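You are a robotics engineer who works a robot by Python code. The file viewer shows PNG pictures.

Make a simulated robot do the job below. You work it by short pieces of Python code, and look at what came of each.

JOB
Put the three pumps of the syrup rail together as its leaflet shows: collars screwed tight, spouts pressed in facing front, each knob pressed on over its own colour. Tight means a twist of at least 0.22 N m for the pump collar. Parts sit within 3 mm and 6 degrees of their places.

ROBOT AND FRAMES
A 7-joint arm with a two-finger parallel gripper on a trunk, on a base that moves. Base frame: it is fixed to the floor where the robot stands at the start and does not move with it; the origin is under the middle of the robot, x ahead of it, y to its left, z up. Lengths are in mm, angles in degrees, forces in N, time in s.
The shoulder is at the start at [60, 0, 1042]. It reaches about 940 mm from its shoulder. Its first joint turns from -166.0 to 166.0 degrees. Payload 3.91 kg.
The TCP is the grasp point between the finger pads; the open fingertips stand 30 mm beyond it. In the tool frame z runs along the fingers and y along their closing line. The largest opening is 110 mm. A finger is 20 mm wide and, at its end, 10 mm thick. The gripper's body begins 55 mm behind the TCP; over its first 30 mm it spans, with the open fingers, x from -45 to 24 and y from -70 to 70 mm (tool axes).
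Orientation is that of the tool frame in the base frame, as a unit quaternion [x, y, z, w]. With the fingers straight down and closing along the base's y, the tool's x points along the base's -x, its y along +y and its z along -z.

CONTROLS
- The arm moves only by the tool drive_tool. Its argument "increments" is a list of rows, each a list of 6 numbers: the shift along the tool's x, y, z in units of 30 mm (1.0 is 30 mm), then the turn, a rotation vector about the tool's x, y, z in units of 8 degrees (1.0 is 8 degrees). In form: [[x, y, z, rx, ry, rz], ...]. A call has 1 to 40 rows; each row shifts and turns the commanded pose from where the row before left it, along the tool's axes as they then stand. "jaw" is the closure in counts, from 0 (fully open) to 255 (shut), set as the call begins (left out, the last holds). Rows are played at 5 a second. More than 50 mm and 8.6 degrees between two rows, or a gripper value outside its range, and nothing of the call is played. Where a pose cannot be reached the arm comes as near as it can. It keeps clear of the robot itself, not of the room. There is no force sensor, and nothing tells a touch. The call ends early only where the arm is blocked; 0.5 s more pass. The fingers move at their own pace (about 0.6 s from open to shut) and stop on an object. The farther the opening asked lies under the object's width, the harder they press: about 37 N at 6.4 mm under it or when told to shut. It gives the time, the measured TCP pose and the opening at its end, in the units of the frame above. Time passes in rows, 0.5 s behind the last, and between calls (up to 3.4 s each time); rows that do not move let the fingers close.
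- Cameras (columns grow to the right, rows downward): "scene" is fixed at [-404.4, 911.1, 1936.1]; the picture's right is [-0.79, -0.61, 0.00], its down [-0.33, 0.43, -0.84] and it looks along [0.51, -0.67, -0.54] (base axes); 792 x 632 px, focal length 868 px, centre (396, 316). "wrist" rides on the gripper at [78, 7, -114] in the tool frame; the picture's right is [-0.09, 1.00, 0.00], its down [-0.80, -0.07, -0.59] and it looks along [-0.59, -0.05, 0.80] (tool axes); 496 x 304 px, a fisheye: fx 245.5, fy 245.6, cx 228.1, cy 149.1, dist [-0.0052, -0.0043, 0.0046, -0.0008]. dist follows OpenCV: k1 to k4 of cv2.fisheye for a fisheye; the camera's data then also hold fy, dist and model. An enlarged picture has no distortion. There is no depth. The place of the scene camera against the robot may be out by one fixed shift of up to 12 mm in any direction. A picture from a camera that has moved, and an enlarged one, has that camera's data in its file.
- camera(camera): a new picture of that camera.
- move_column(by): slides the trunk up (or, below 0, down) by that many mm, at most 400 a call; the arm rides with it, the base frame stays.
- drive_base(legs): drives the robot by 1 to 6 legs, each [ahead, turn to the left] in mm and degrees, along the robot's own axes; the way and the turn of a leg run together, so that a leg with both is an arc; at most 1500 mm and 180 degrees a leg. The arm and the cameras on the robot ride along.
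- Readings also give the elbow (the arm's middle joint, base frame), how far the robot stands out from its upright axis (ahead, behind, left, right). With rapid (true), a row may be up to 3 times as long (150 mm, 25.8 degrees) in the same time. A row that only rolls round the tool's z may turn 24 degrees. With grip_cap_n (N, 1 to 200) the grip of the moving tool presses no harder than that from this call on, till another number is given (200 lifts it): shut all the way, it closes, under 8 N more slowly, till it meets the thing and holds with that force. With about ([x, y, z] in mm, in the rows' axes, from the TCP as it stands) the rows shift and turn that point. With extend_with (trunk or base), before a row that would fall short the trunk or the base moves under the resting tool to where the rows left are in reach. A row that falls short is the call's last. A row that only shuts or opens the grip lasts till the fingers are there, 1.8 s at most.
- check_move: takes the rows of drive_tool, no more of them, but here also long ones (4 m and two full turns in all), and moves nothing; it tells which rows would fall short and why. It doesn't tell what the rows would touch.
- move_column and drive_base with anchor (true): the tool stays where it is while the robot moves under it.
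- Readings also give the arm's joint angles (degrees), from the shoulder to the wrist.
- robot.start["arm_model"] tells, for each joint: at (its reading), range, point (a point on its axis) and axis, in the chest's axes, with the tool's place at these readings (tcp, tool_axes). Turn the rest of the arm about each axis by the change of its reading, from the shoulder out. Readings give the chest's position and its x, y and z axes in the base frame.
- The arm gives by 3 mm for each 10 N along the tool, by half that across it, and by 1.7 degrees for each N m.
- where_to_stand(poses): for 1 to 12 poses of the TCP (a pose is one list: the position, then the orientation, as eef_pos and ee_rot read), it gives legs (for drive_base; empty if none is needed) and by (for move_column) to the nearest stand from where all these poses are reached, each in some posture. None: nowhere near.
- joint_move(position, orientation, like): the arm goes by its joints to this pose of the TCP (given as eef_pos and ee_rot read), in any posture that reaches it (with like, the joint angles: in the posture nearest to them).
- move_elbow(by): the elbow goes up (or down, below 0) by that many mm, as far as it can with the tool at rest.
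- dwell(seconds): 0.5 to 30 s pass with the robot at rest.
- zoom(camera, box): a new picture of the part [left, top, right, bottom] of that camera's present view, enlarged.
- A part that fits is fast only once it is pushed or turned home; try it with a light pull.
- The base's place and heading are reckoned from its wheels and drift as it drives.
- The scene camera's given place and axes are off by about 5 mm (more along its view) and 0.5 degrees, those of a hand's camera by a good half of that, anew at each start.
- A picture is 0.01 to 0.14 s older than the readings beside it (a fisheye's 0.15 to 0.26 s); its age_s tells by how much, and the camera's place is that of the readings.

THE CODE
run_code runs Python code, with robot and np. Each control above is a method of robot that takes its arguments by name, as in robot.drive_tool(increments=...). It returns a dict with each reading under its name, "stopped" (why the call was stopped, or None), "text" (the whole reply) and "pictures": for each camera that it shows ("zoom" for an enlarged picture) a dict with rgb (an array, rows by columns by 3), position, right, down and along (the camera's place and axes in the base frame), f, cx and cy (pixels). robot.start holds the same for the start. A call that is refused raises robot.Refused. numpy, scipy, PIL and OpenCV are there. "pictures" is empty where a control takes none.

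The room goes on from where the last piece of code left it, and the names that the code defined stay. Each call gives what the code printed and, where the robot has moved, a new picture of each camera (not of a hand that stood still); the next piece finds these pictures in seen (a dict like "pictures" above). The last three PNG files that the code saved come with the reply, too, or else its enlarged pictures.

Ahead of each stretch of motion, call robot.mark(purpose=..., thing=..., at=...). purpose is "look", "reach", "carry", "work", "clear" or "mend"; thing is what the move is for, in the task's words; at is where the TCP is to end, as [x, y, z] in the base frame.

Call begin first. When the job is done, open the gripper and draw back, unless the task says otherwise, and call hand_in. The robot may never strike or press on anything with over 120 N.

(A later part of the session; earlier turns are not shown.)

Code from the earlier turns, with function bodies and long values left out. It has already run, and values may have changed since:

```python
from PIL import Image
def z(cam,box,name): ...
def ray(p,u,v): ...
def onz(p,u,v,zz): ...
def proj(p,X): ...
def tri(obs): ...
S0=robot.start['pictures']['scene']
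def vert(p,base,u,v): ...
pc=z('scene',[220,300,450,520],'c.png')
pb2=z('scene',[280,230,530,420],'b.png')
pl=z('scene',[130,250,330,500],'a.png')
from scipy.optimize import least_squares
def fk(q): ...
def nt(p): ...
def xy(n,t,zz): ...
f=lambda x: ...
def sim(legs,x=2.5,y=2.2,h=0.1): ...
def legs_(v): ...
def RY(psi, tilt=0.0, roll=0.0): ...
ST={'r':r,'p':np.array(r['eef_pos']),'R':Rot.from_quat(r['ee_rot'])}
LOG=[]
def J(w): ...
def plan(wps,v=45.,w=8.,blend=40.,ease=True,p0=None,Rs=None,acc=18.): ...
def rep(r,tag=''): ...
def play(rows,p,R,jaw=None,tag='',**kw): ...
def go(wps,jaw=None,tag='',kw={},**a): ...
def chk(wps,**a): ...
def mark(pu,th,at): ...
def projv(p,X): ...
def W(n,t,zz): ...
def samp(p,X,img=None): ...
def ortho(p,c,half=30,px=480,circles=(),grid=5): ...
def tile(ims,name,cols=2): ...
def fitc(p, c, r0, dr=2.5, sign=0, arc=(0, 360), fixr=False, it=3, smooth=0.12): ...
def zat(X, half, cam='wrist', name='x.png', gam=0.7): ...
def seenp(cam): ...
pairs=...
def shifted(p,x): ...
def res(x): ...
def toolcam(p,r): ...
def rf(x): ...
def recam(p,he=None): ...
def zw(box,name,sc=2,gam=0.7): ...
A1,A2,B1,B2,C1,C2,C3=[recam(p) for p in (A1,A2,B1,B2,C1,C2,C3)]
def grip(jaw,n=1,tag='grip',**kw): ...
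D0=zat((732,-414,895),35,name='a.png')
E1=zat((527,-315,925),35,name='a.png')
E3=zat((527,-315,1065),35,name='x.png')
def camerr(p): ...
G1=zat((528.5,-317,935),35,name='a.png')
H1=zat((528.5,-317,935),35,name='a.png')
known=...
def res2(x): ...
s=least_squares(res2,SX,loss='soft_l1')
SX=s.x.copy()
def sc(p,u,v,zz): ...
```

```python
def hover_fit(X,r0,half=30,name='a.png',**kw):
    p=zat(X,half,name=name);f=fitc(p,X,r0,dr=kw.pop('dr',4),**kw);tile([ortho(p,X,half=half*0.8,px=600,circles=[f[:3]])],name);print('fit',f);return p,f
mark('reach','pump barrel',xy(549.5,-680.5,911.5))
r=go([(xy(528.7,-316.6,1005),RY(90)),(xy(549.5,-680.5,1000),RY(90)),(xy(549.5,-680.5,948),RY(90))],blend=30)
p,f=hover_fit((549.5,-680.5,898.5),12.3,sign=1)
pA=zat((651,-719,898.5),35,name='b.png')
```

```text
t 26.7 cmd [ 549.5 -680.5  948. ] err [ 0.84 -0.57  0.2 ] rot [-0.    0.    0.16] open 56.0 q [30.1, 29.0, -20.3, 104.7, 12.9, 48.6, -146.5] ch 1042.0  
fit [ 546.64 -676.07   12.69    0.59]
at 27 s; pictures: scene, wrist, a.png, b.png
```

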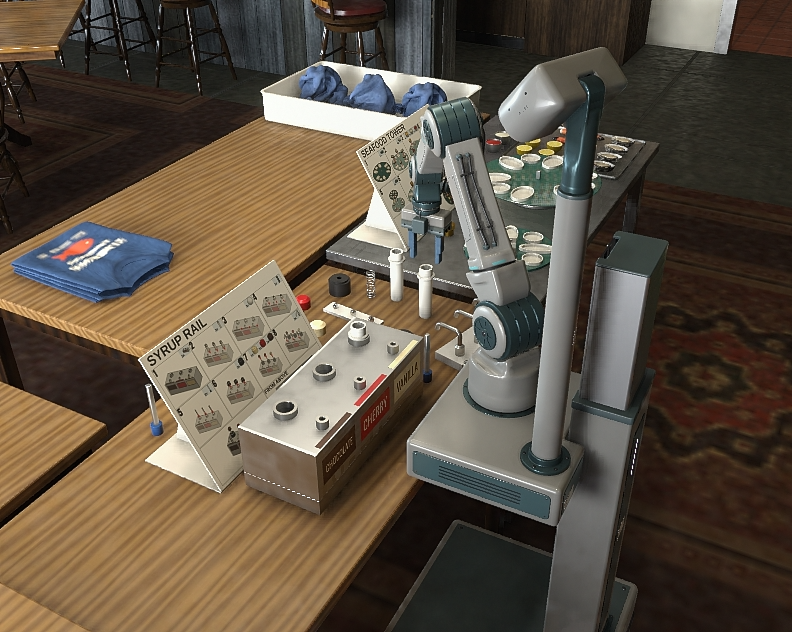

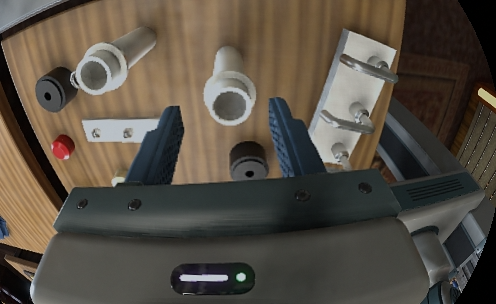

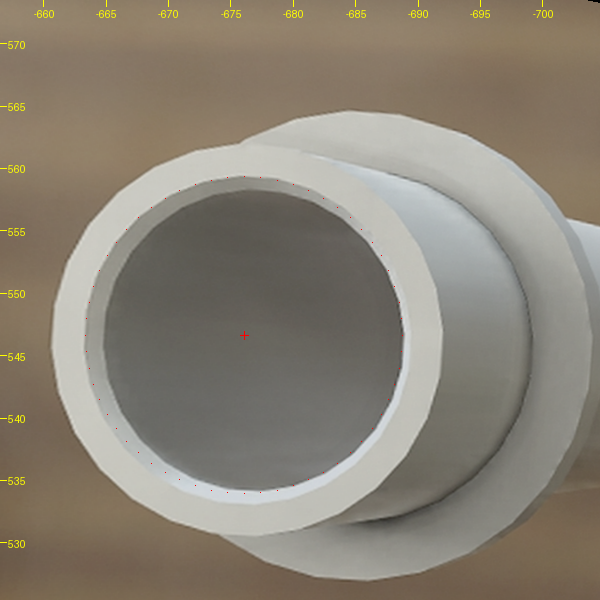

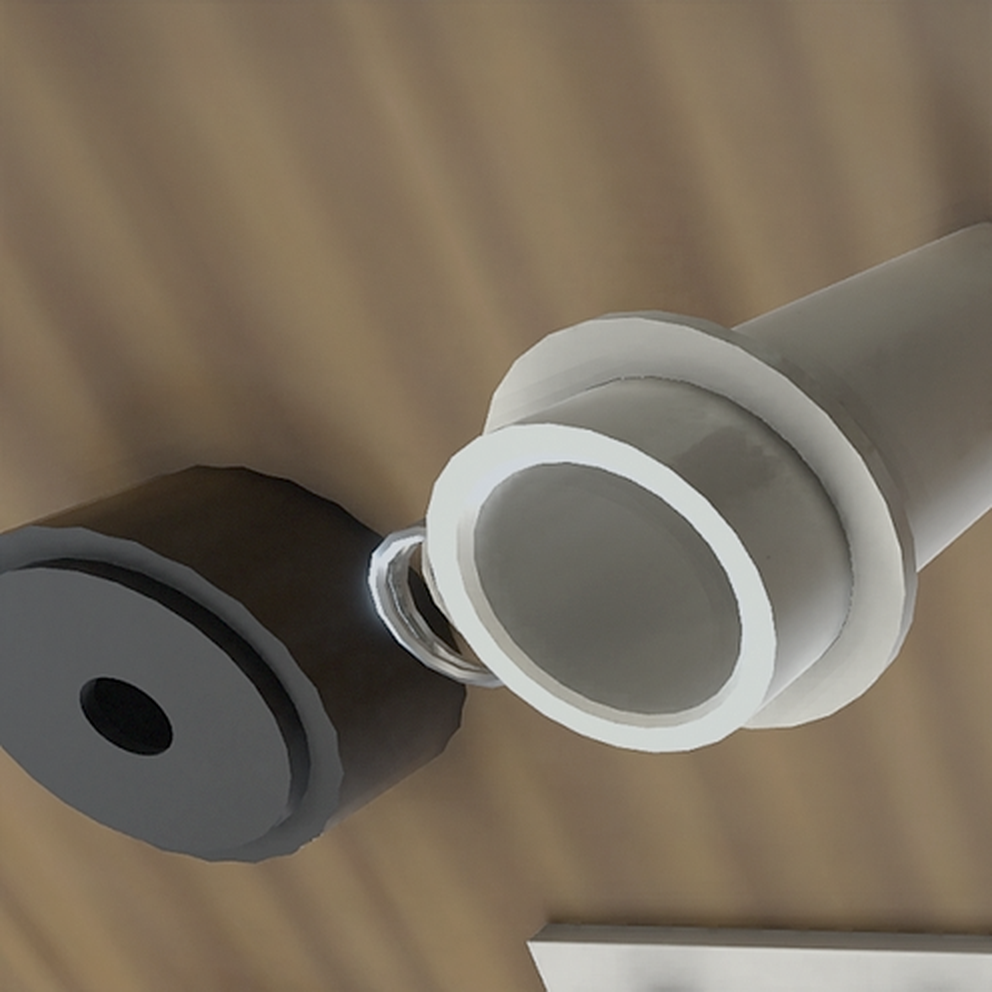

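```python
def rimfit(p,X,rs,R_true,arc=(0,360),sign=0,dr=0.7):
    # fit circle, then slide along the view ray until its radius equals R_true
    f=fitc(p,X,rs,dr=dr,sign=sign,arc=arc);c=nt(p['position']);k=R_true/f[2]
    return np.r_[c+(np.array([f[0],f[1],X[2]])-c)*k,f[2],f[3]]
print(rimfit(p,(546.3,-676.3,898.5),15.7,16,sign=-1),rimfit(p,(546.3,-676.9,898.5),12.0,12.23,sign=1,dr=.5))
print(rimfit(C1,(732.2,-414,898.5),16,16,sign=-1),rimfit(C1,(732.2,-414.4,898.5),12.2,12.23,sign=1,dr=.5))
print(rimfit(D0,(732.1,-414.5,898.5),16,16,sign=-1),rimfit(D0,(732.1,-414.9,898.5),12.2,12.23,sign=1,dr=.5))
print(rimfit(H1,(528.7,-316,947),16,16,sign=-1),rimfit(H1,(528.7,-316.4,947),12.3,12.23,sign=1,dr=.5))
X=nt(onz(pA,600,587,898.5));print(X,rimfit(pA,X,15.8,16,sign=-1))
```

```text
[ 546.39 -674.51  894.94   15.65    1.  ] [ 546.33 -675.49  895.9    12.04    1.  ]
[ 732.25 -413.62  897.94   15.95    1.  ] [ 732.2  -414.61  899.03   12.27    1.  ]
[ 731.74 -414.38  897.76   15.91    1.  ] [ 731.65 -415.35  898.35   12.22    1.  ]
[ 528.7  -316.    947.4    16.05    1.  ] [ 528.6  -317.12  948.27   12.36    1.  ]
[ 646.44 -715.83  898.5 ] [ 648.14 -714.2   895.94   15.75    0.99]
at 27 s; pictures: none, as the robot has not moved
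```

```python
r=go([(xy(546.4,-674.8,932),RY(90)),(xy(546.4,-674.8,908.5),RY(90))],v=20,blend=8)
r=grip(255)
D=zat((546.4,-674.8,895),35,name='x.png');print(rimfit(D,(546.4,-675,895.2),12.2,12.23,sign=1,dr=1))
assert 28<r['opening']<33
mark('carry','pump barrel',xy(530,-182,960))
r=go([(xy(546.4,-674.8,1000),RY(90)),(xy(540,-500,1125),RY(90)),(xy(530.3,-182.5,1125),RY(90)),(xy(530.3,-182.5,1082),RY(90))],blend=50)
def barrel_over(n,t):
    E=zat((n,t,925),35,name='x.png');zb=ST['p'][2]-149
    fs=fitc(E,(n,t,923.5),23,dr=3.5,sign=0,arc=(200,340));fs=fitc(E,(fs[0],fs[1],923.5),fs[2],dr=.6,sign=0,arc=(200,340));c=nt(ST['p'])
    fb=fitc(E,(c[0],c[1]-.5,zb),15.9,dr=1.5,sign=0,arc=(200,340))
    print('socket',fs,'bottom',fb);tile([ortho(E,(n,t,923.5),px=500,half=28,circles=[fs[:3]]),ortho(E,(n,t,zb),px=500,half=28,circles=[fb[:3]])],'a.png');return E,fs,fb
E,fs,fb=barrel_over(530.3,-182.5)
S=zat((535,-188,945),60,cam='scene',name='b.png')
```

```text
t 27.7 cmd [ 546.4 -674.8  908.5] err [1.28 0.26 0.5 ] rot [-0.09 -0.07  0.16] open 56.0 q [31.0, 31.7, -18.7, 107.6, 14.3, 42.9, -147.4] ch 1042.0  
grip t 28.6 cmd [ 546.4 -674.8  908.5] err [1.54 0.62 0.9 ] rot [-0.07  0.09  0.16] open 30.5 q [29.7, 31.9, -20.3, 107.6, 15.5, 43.1, -148.4] ch 1042.0  
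[ 546.25 -676.81  898.58   12.57    1.  ]
 t 32.7 cmd [ 530.3 -182.5 1082. ] err [ 2.89 -0.   -1.5 ] rot [-0.07  0.09  0.16] open 30.5 q [-11.5, -0.6, 11.9, 119.2, 0.1, 61.4, -66.4] ch 1042.0  
socket [ 528.07 -181.02   22.92    1.  ] bottom [ 530.57 -183.39   16.03    0.87]
at 33 s; pictures: scene, wrist, x.png, a.png, b.png
```

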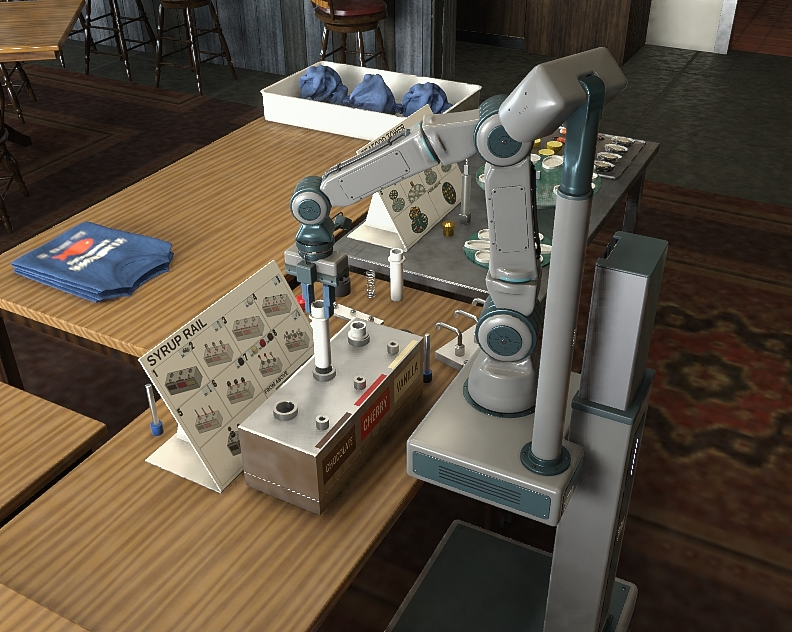

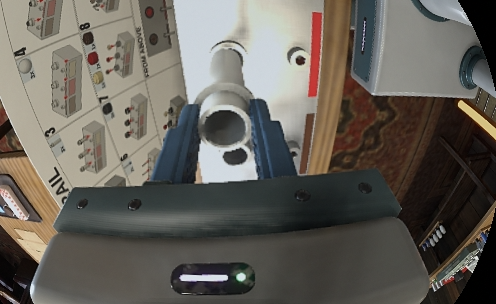

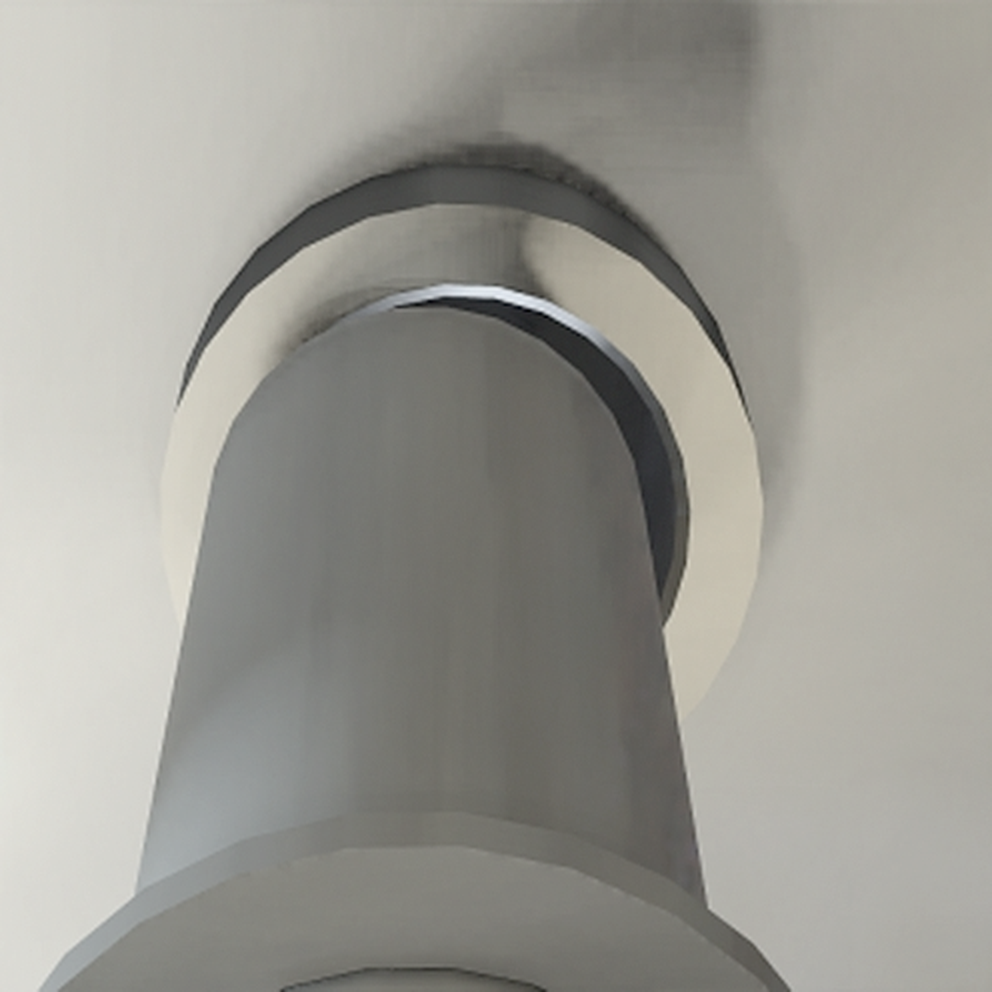

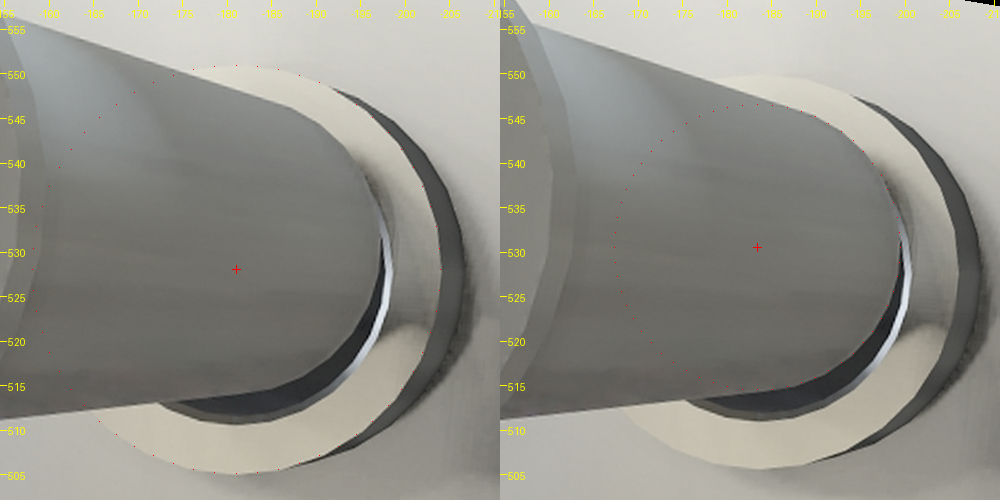

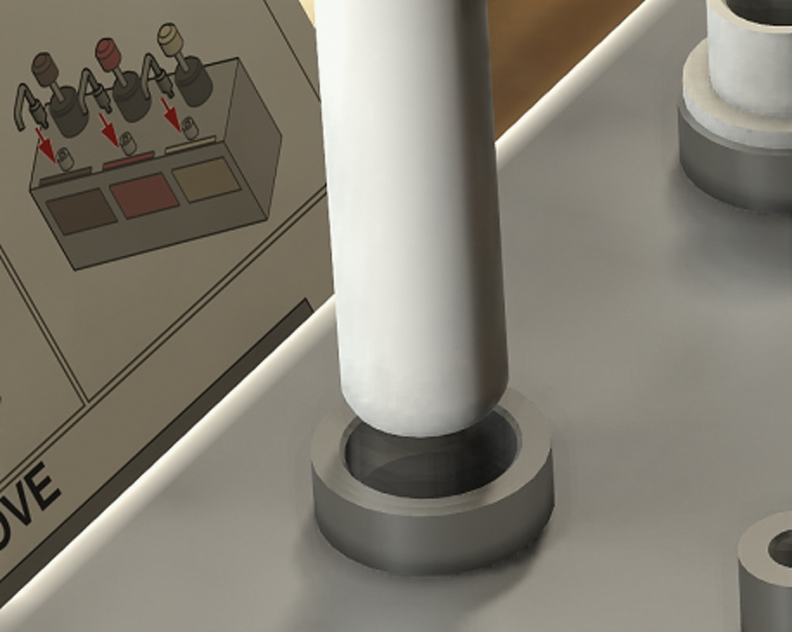

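```python
c=nt(ST['p']);D=zat((c[0],c[1],c[2]-13),28,name='a.png')
for p_,cc in((D,c),(E3,np.array([527,-315,1078.]))):
    print(rimfit(p_,(cc[0],cc[1]-.3,cc[2]-13),12.2,12.23,sign=1,dr=.8)[:3]-cc,rimfit(p_,(cc[0],cc[1],cc[2]-13),16,16,sign=0,dr=1,arc=(40,140)),rimfit(p_,(cc[0],cc[1],cc[2]-13),13,13,sign=1,dr=.5))
tile([ortho(D,(c[0],c[1],c[2]-13),half=22,px=500),ortho(E3,(527,-315,1065),half=22,px=500)],'a.png')
```

```text
[ -0.1   -1.93 -10.02] [ 530.31 -183.38 1071.34   16.31    0.98] [ 530.7  -179.74 1064.34   12.53    1.  ]
[ -0.09  -0.31 -12.97] [ 526.95 -314.21 1064.27   15.91    1.  ] [ 527.14 -314.44 1065.07   13.01    0.82]
at 33 s; pictures: a.png
```

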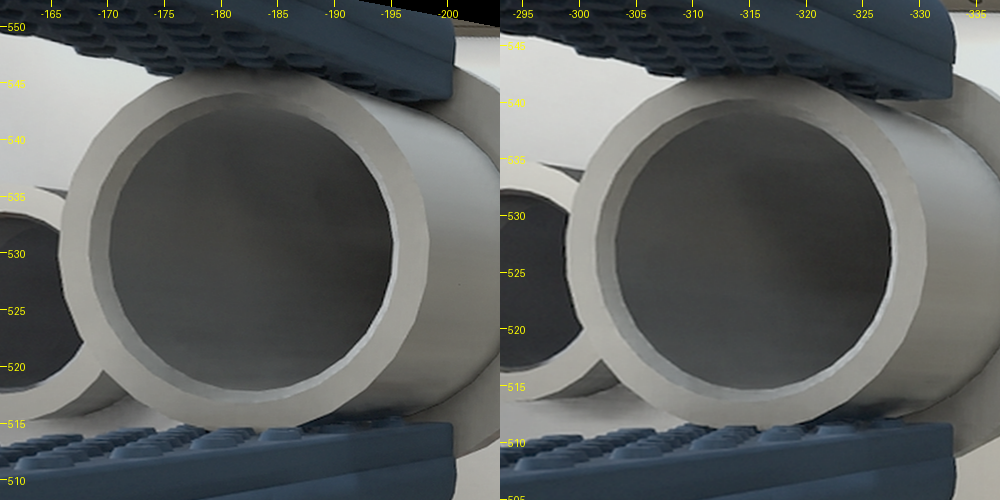

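```python
print(E['age_s'],D['age_s'],p['age_s'])
def barrel_over(n,t,ztop=-13):
    E=zat((n,t,925),35,name='x.png');zb=ST['p'][2]+ztop-135
    fs=fitc(E,(n,t,923.5),23,dr=3.5,sign=0,arc=(200,340));fs=fitc(E,(fs[0],fs[1],923.5),fs[2],dr=.6,sign=0,arc=(200,340));c=nt(ST['p'])
    fb=fitc(E,(c[0],c[1]-1.5,zb),15.9,dr=2,sign=0,arc=(200,340))
    print('socket',fs,'bottom',fb);tile([ortho(E,(n,t,923.5),px=500,half=28,circles=[fs[:3]]),ortho(E,(n,t,zb),px=500,half=28,circles=[fb[:3]])],'a.png');return E,fs,fb
E_,fs,fb=barrel_over(528.3,-181.5,-10)
print(fitc(E,(528.3,-181.5,923.5),23,dr=1,sign=0,arc=(200,340)),E['along'],E_['along'],camerr(E),camerr(E_))
print(fitc(E1,(526,-316.6,930),15.6,dr=1,sign=0,arc=(200,350)))
```

```text
0.212 0.212 0.216
socket [ 528.06 -181.01   22.93    1.  ] bottom [ 530.44 -184.56   15.78    0.86]
[ 528.07 -181.02   22.91    1.  ] [-0.05  0.59 -0.8 ] [-0.05  0.59 -0.8 ] [ 2.8  -0.1   0.45] [ 2.8  -0.1   0.45]
[ 526.01 -315.53   16.03    0.95]
at 33 s; pictures: x.png, a.png
```

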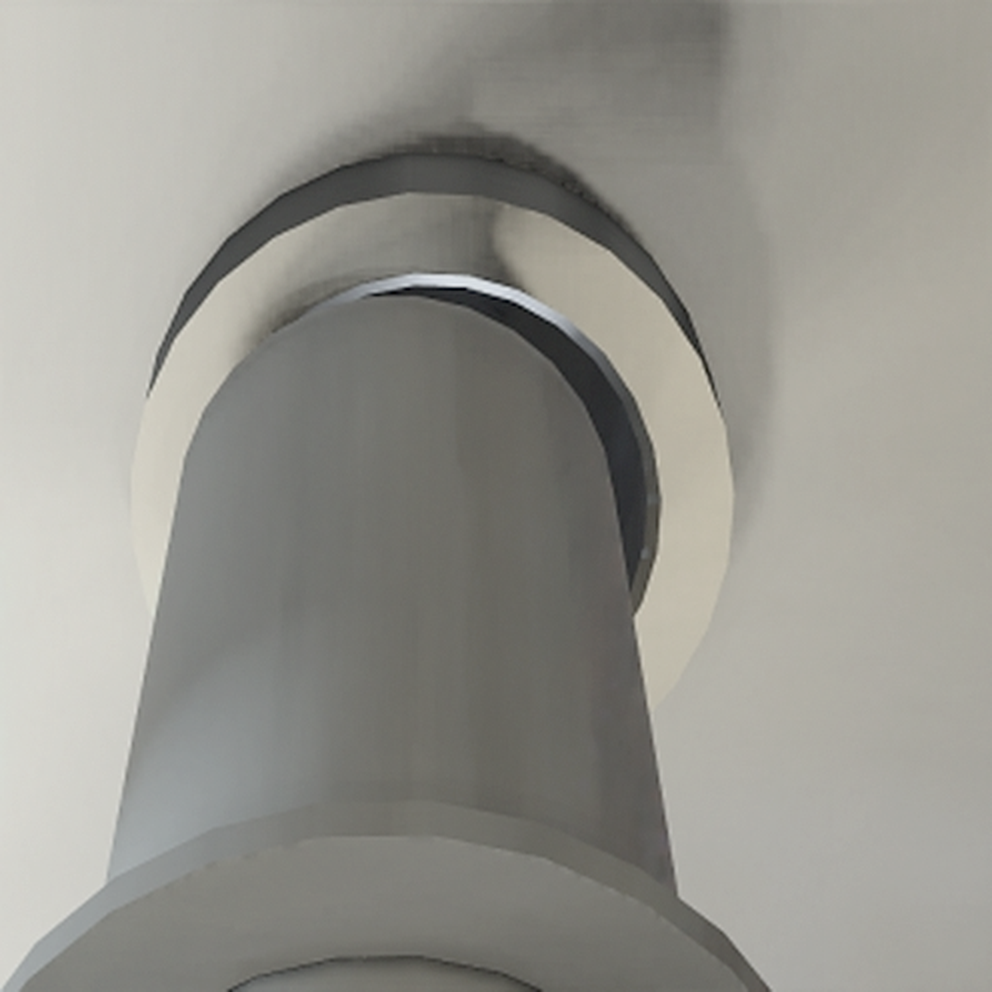

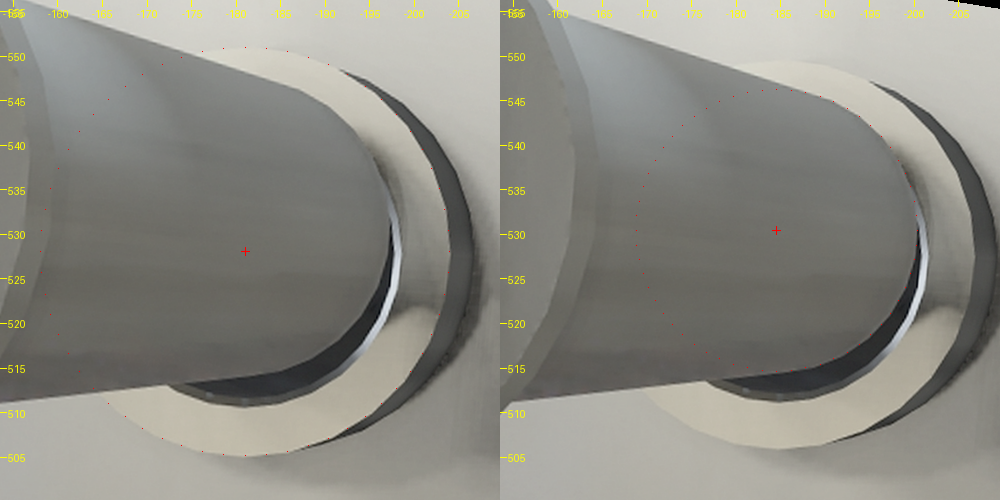

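```python
r=robot.dwell(seconds=0.5);ST['r']=r;rep(r)
E_,fs,fb=barrel_over(528.3,-181.5,-10);print(camerr(E_))
```

```text
t 33.2 cmd [ 530.3 -182.5 1082. ] err [ 3.15 -0.25 -1.5 ] rot [-0.09 -0.07  0.16] open 30.5 q [-11.5, -0.6, 11.9, 119.2, 0.1, 61.4, -66.4] ch 1042.0  
socket [ 527.42 -180.15   22.95    1.  ] bottom [ 530.38 -184.48   15.82    0.94]
[ 3.06 -0.35  0.35]
at 33 s; pictures: scene, wrist, x.png, a.png
```

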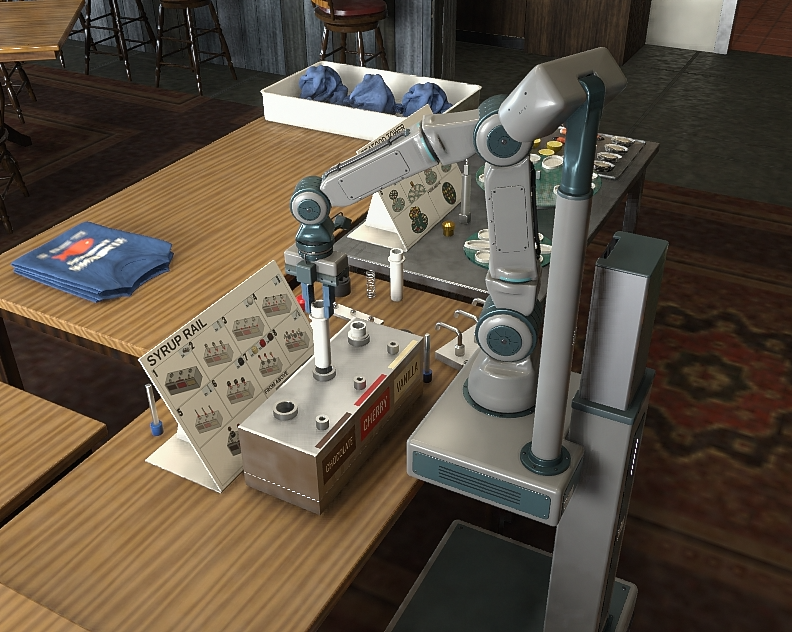

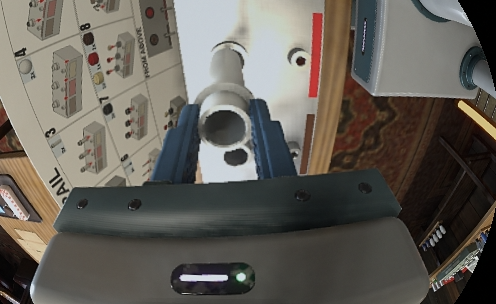

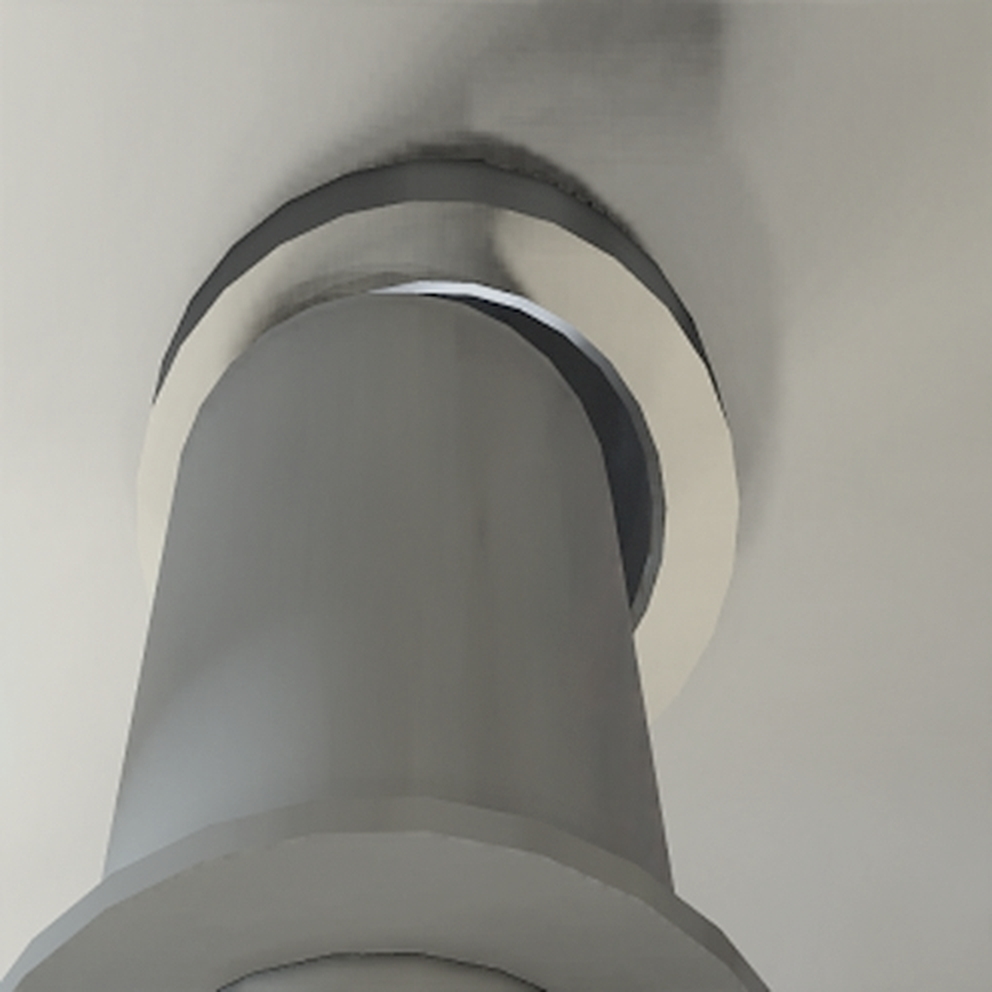

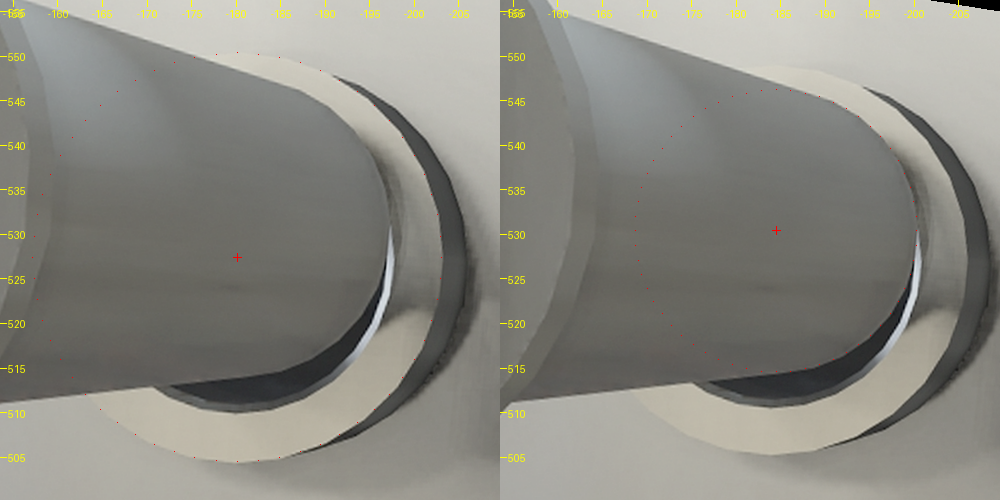

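```python
for p_,R_,r_ in LOG: print(r_['time'],nt(np.array(r_['eef_pos'])-p_),nt(r_['chest position']),r_['robot x, y, heading'],r_['chest axes'][0],r_['trunk travel left (down, up)'])
def go(wps,jaw=None,tag='',kw={},settle=0,**a):
    rows,p2,q2=plan(wps,**a);return play(rows+[[0.]*6]*settle,p2[-1],q2[len(q2)-1],jaw,tag,**kw)
c=nt(ST['p']);dn,dt=fs[0]-fb[0],fs[1]-fb[1];print(dn,dt)
r=go([(xy(c[0]+dn,c[1]+dt,1076),RY(90),8),(xy(c[0]+dn,c[1]+dt,1055),RY(90),8)],blend=1,settle=1)
F=zat((528,-181,925),35,name='a.png')
```

```text
13.0 [ 0.82 -1.38  0.5 ] [ 144.27 -328.42 1040.5 ] [197.3, -301.0, 10.2] [0.9852, 0.1713, 0.0] [-487.0, 123.0]
14.7 [ 0.5  -0.87 -0.3 ] [ 144.27 -328.42 1040.5 ] [197.3, -301.0, 10.2] [0.9852, 0.1713, -0.0001] [-487.0, 123.0]
15.8 [-0.06  0.08  0.9 ] [ 144.27 -328.42 1040.7 ] [197.3, -301.0, 10.2] [0.9852, 0.1713, 0.0] [-487.0, 123.0]
16.7 [-0.04  0.18  1.4 ] [ 144.27 -328.42 1040.7 ] [197.3, -301.0, 10.2] [0.9852, 0.1713, 0.0] [-487.0, 123.0]
19.4 [1.11 1.54 0.1 ] [ 144.08 -328.38 1040.7 ] [197.3, -301.0, 10.2] [0.9852, 0.1713, 0.0002] [-487.0, 123.0]
20.4 [1.12 0.72 0.  ] [ 144.39 -328.33 1040.7 ] [197.3, -301.0, 10.2] [0.9852, 0.1713, -0.0002] [-487.0, 123.0]
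21.9 [ 0.05 -0.92  4.1 ] [ 143.91 -328.15 1042.6 ] [197.3, -301.0, 10.2] [0.9852, 0.1713, 0.0009] [-487.0, 123.0]
22.8 [2.23 0.03 0.9 ] [ 144.85 -329.22 1042.4 ] [197.3, -301.0, 10.2] [0.9852, 0.1713, 0.0001] [-487.0, 123.0]
23.1 [0.54 0.21 2.  ] [ 144.65 -329.19 1042.6 ] [197.3, -301.0, 10.2] [0.9852, 0.1713, 0.0002] [-487.0, 123.0]
23.7 [0.57 0.41 0.  ] [ 144.75 -329.21 1042.5 ] [197.3, -301.0, 10.2] [0.9852, 0.1713, 0.0001] [-487.0, 123.0]
26.7 [ 0.84 -0.57  0.2 ] [ 144.95 -329.24 1042.  ] [197.3, -301.0, 10.2] [0.9852, 0.1713, -0.0001] [-487.0, 123.0]
27.7 [1.28 0.26 0.5 ] [ 144.91 -329.44 1042.  ] [197.3, -301.0, 10.2] [0.9852, 0.1713, -0.0001] [-487.0, 123.0]
28.6 [1.54 0.62 0.9 ] [ 144.95 -329.24 1042.  ] [197.3, -301.0, 10.2] [0.9852, 0.1713, -0.0001] [-487.0, 123.0]
32.7 [ 2.89 -0.   -1.5 ] [ 144.77 -329.11 1042.  ] [197.3, -301.0, 10.2] [0.9852, 0.1713, 0.0] [-487.0, 123.0]
-2.9693554220594933 4.328893516539239
 t 34.3 cmd [ 527.33 -178.17 1055.  ] err [ 2.16  0.24 -2.2 ] rot [-0.09 -0.07  0.16] open 30.5 q [-12.1, 1.2, 12.6, 122.3, -0.4, 56.6, -64.9] ch 1042.0
at 34 s; pictures: scene, wrist, a.png
```

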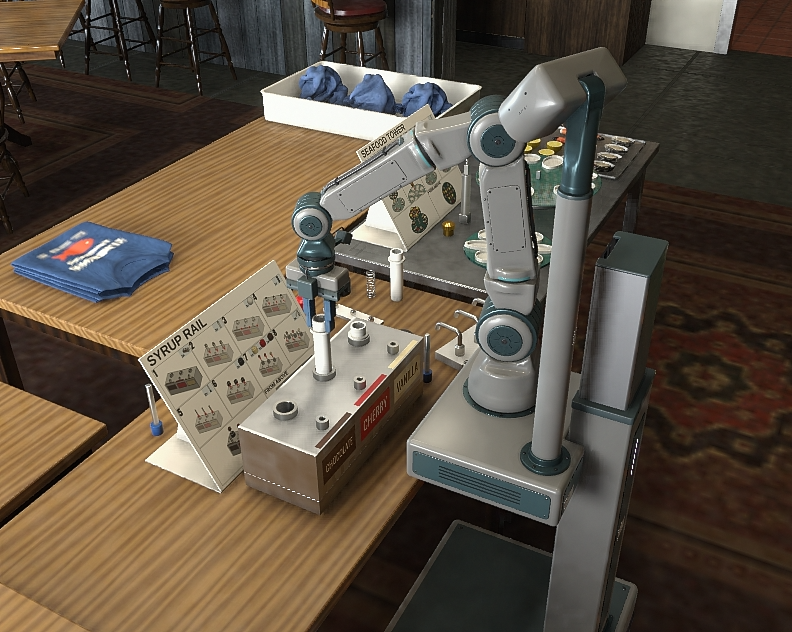

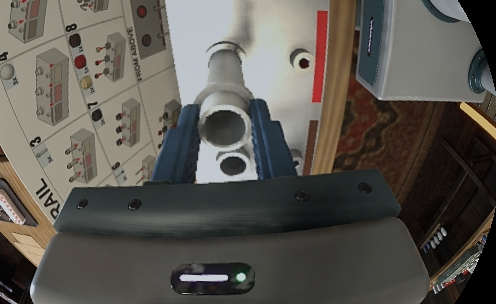

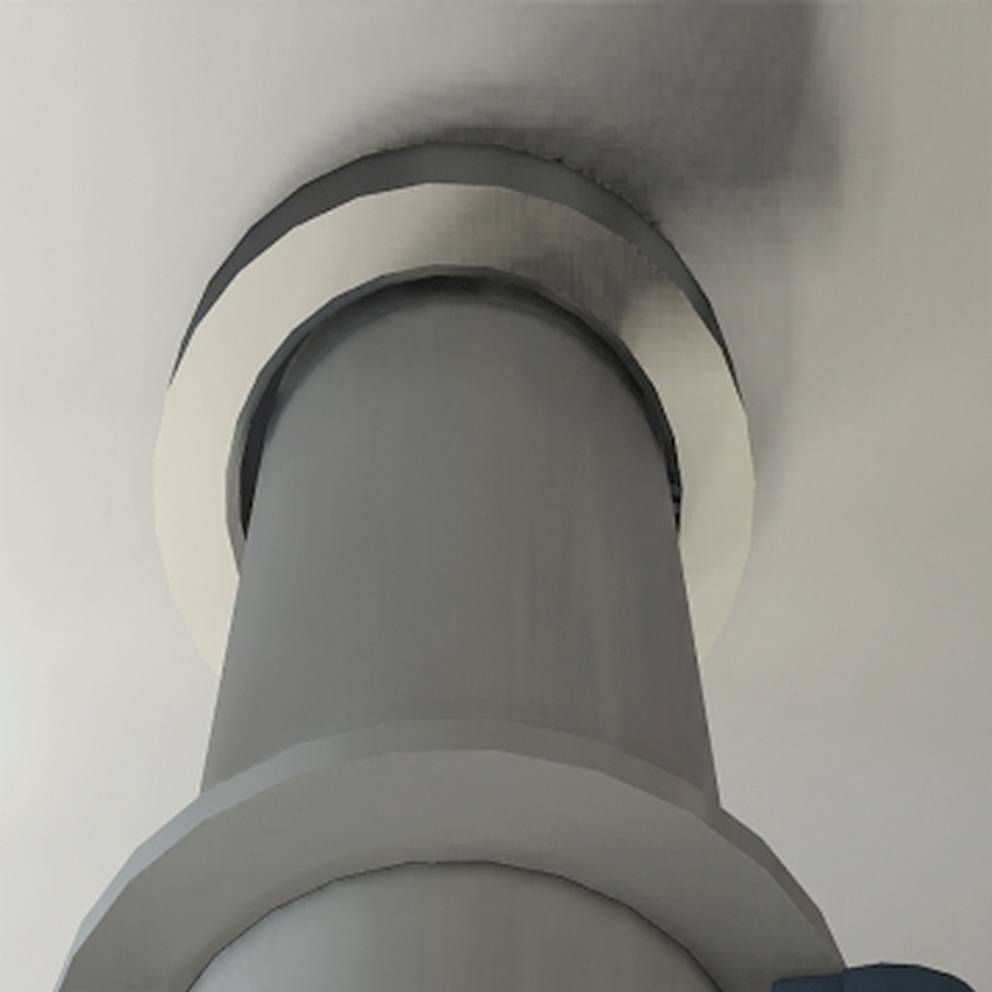

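```python
c=nt(ST['p'])
r=go([(xy(c[0]+.5,c[1],968),RY(90),35),(xy(c[0]+.5,c[1],957),RY(90),8)],blend=2)
mark('clear','pump barrel',xy(c[0],c[1],1005))
r=grip(J(56),n=2)
def neck(X,name='a.png',half=30):
    p=zat(X,half,name='x.png');f=fitc(p,X,12.2,dr=4,sign=1);
    best=None
    for dn_ in (0,.6):
      for dt_ in (-1,0,1):
        for rr in (12.0,12.4):
          g=fitc(p,(f[0]+dn_-.3,f[1]+dt_*.6,X[2]),rr,dr=.6,sign=1)
          if g[2]<12.75 and(best is None or g[3]>best[3]): best=g
    f=best if best is not None else f;c=nt(p['position']);Y=c+(np.array([f[0],f[1],X[2]])-c)*12.23/f[2]
    tile([ortho(p,X,half=22,px=500,circles=[f[:3]])],name);print('neck',f,'byradius',Y);return p,f,Y
_,f1_,Y1=neck((c[0]+.5,c[1]-2,948),'a.png');S=zat((535,-188,945),60,cam='scene',name='b.png')
mark('reach','pump barrel',xy(648,-715,911))
r=go([(xy(c[0]+.5,c[1],1012),RY(90)),(xy(560,-470,1012),RY(90)),(xy(647.5,-715,1000),RY(90)),(xy(647.5,-715,948),RY(90))],blend=35,settle=2)
_,f,Y=neck((647.5,-715.5,898.5),'c.png')
```

```text
t 35.9 cmd [ 527.83 -178.17  957.  ] err [ 0.76 -0.93  1.1 ] rot [-0.16  0.01  0.16] open 30.5 q [-12.9, 10.6, 12.4, 130.0, -3.6, 39.7, -61.9] ch 1042.2  
grip t 36.7 cmd [ 527.83 -178.17  957.  ] err [ 1.86 -0.4  -1.6 ] rot [-0.16  0.01  0.16] open 55.8 q [-12.9, 10.8, 12.4, 130.2, -3.7, 39.4, -61.9] ch 1042.0  
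neck [ 527.65 -179.08   12.4     1.  ] byradius [ 527.54 -180.12  949.67]
 t 40.6 cmd [ 647.5 -715.   948. ] err [0.8 0.7 1.3] rot [-0.    0.    0.16] open 55.8 q [34.1, 40.1, -11.1, 82.7, 8.4, 58.0, -137.0] ch 1042.4  
neck [ 648.68 -717.11   12.18    1.  ] byradius [ 648.72 -716.83  897.9 ]
at 41 s; pictures: scene, wrist, b.png, x.png, c.png
```

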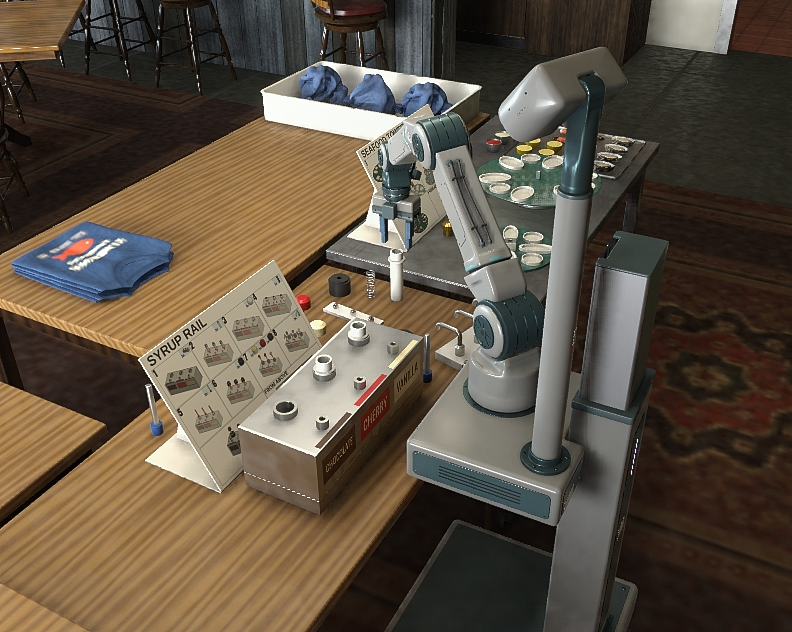

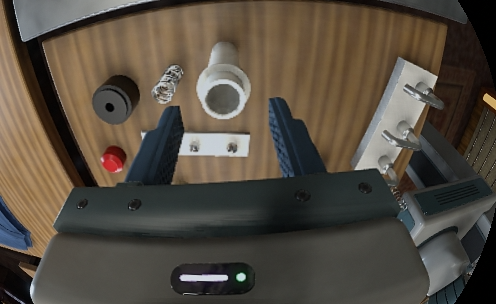

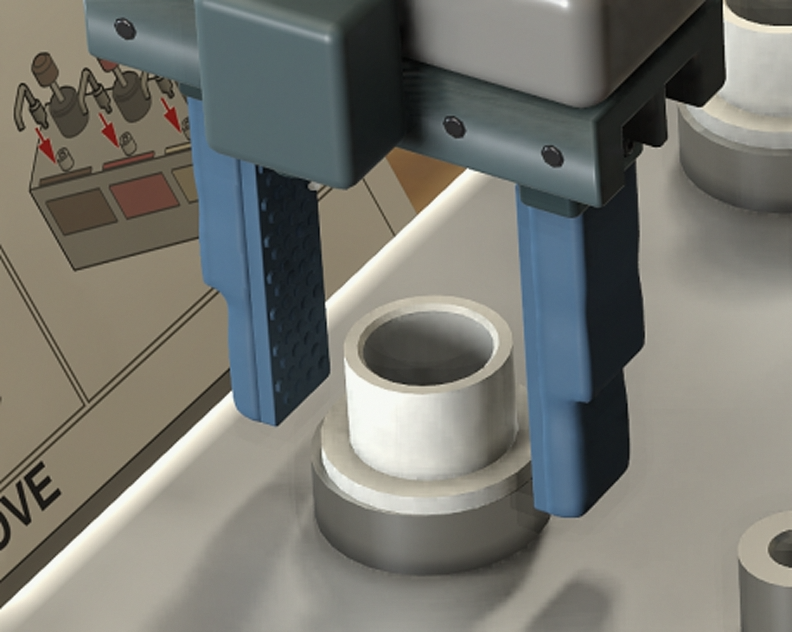

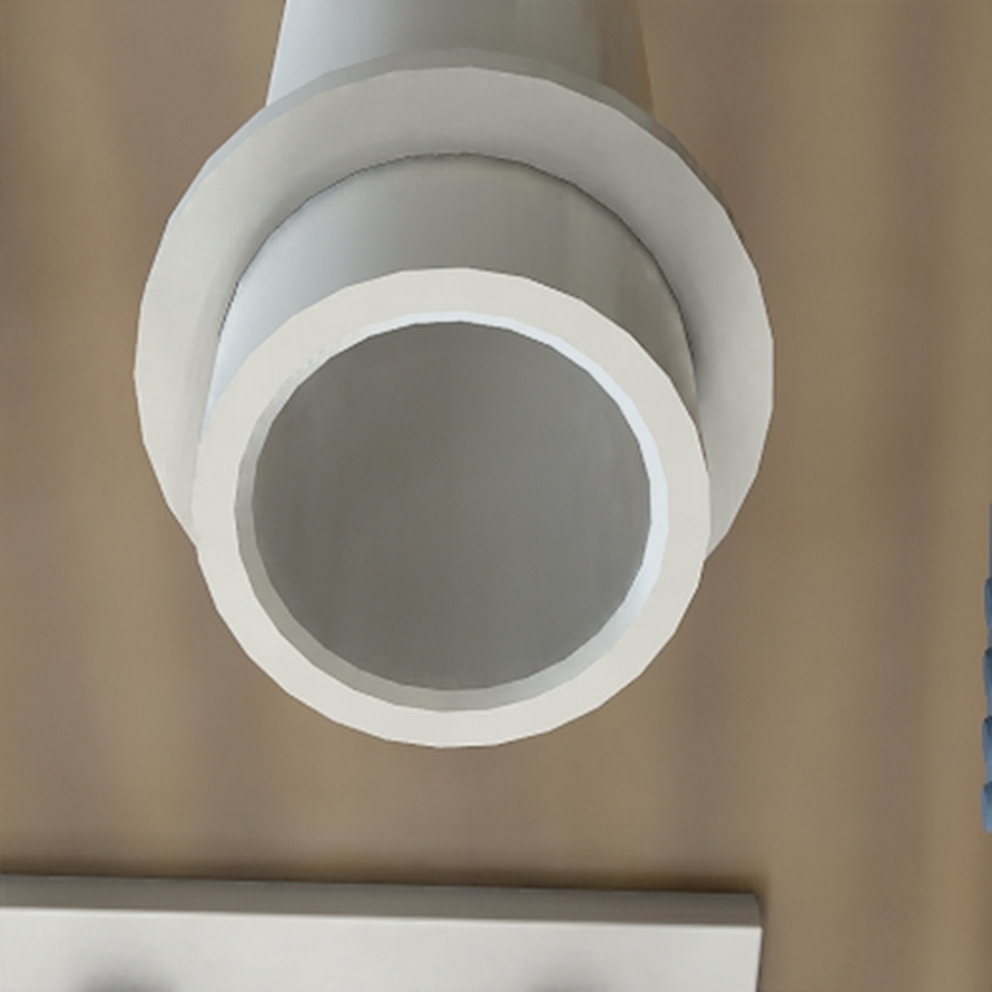

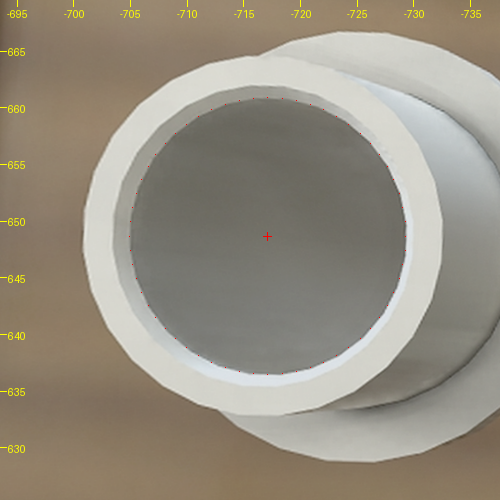

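```python
PB=[zat((n_,t_,776),22,name='x.png') for n_,t_ in((650,-581),(705,-587.5))];PS=zat((715.5,-700.6,800),50,name='x.png');PC1=zat((799,-678,800),45,name='x.png');PKR=zat((843,-577,785),35,name='x.png')
r=go([(xy(648.7,-716.5,932),RY(90)),(xy(648.7,-716.5,911),RY(90))],v=20,blend=8)
r=grip(255)
assert 28<r['opening']<33
mark('carry','pump barrel',xy(527,-43,960))
r=go([(xy(648.7,-716.5,1000),RY(90)),(xy(590,-520,1130),RY(90)),(xy(526.5,-300,1130),RY(90)),(xy(526.5,-42.5,1130),RY(90)),(xy(526.5,-42.5,1083),RY(90))],blend=50,settle=2)
c=nt(ST['p']);_,f,Y=neck((c[0],c[1],c[2]-13),'x.png');print(Y-c)
E,fs,fb=barrel_over(526.5,-42.5,Y[2]-c[2])
S=zat((535,-50,945),60,cam='scene',name='b.png')
tile([Image.fromarray(q['rgb']).resize((496,496)) for q in PB+[PS,PC1]],'c.png')
```

```text
t 41.6 cmd [ 648.7 -716.5  911. ] err [ 0.52 -1.4   0.4 ] rot [0.01 0.16 0.16] open 55.8 q [34.8, 43.4, -10.4, 83.4, 8.7, 54.0, -137.4] ch 1042.4  
grip t 42.7 cmd [ 648.7 -716.5  911. ] err [ 0.09 -0.92  0.8 ] rot [0.01 0.16 0.16] open 29.3 q [34.8, 43.3, -10.3, 83.5, 8.7, 54.0, -137.3] ch 1042.4  
 t 47.6 cmd [ 526.5  -42.5 1083. ] err [ 0.57 -0.89 -2.5 ] rot [-0.07  0.09  0.16] open 29.3 q [-17.5, 10.7, 26.7, 107.1, -5.3, 63.5, -43.7] ch 1042.3  
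neck [526.39 -41.42  12.25   1.  ] byradius [ 526.38  -41.52 1070.17]
[ -0.12   0.98 -12.83]
socket [528.03 -46.41  19.44   0.63] bottom [526.31 -46.28  13.59   0.69]
at 48 s; pictures: scene, wrist, a.png, b.png, c.png
```

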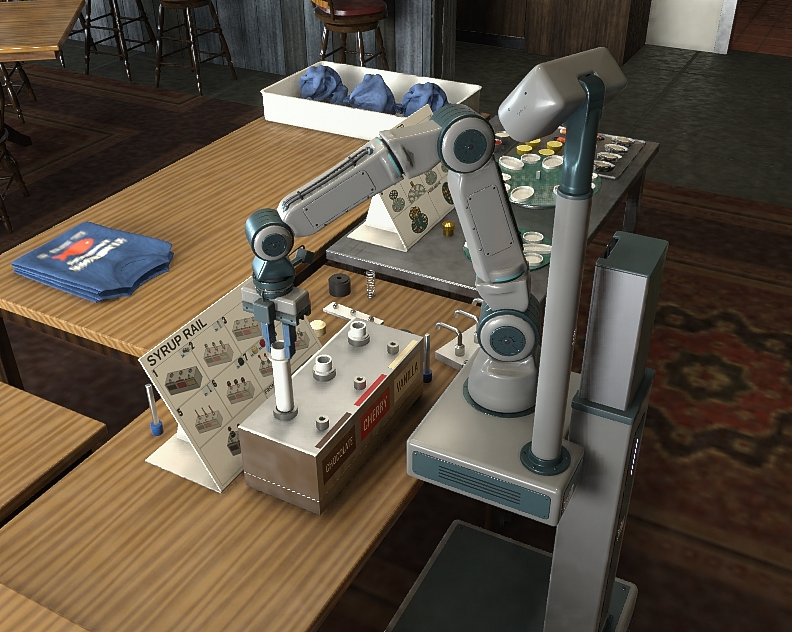

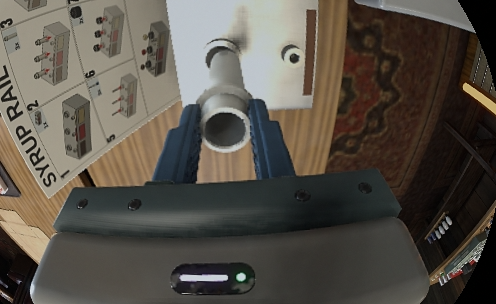

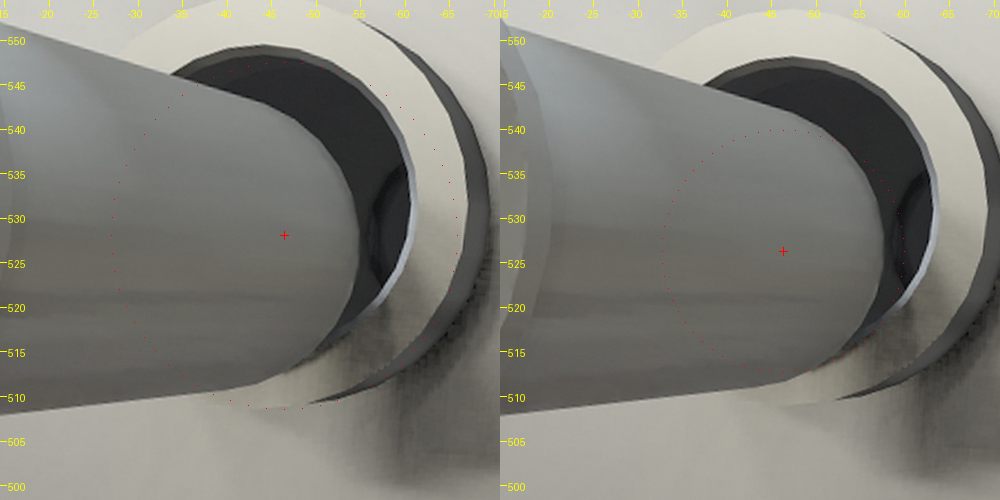

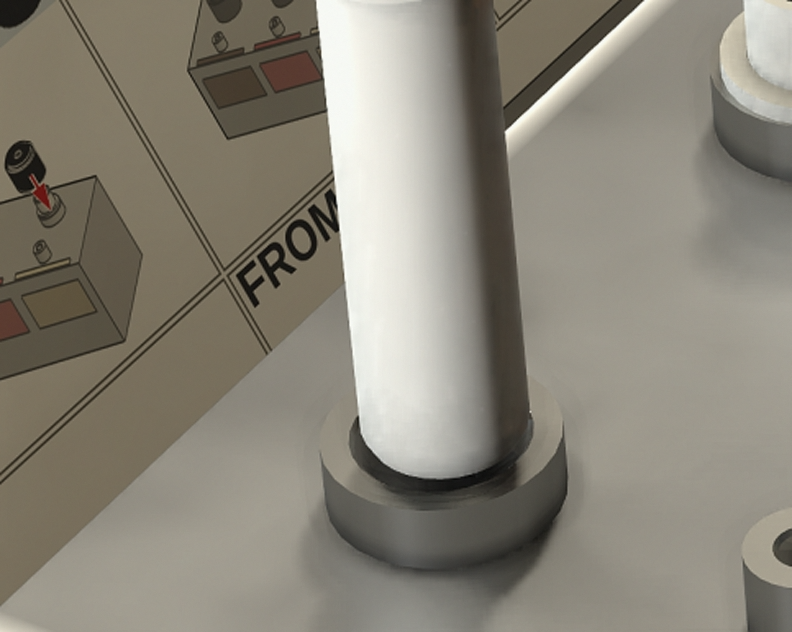

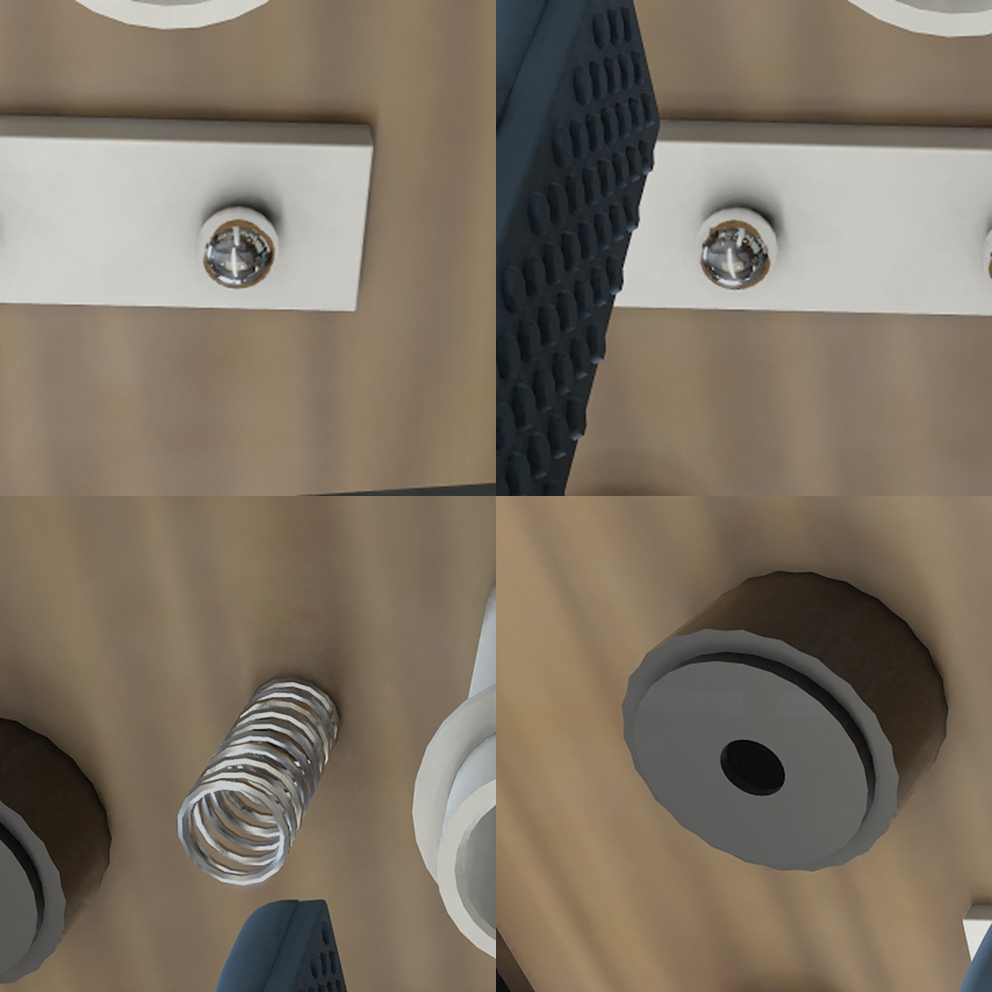

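```python
print(rimfit(E,(531.9,-44,923.5),23.2,22.95,arc=(200,340),dr=1))
fs=fitc(E,(531.9,-44.5,925.5),23,dr=1,sign=0,arc=(200,340));fb=fitc(E,(526.5,-41.7,935),15.9,dr=1,sign=0,arc=(200,340));print(fs,fb,camerr(E))
tile([ortho(E,(530,-44,925.5),px=500,half=28,circles=[fs[:3]]),ortho(E,(530,-44,935),px=500,half=28,circles=[fb[:3]])],'a.png')
```

```text
[531.54 -44.9  928.64  23.39   0.94]
[531.73 -44.15  23.1    0.96] [526.94 -41.61  15.92   0.96] [-0.98 -0.86 -1.63]
at 48 s; pictures: a.png
```

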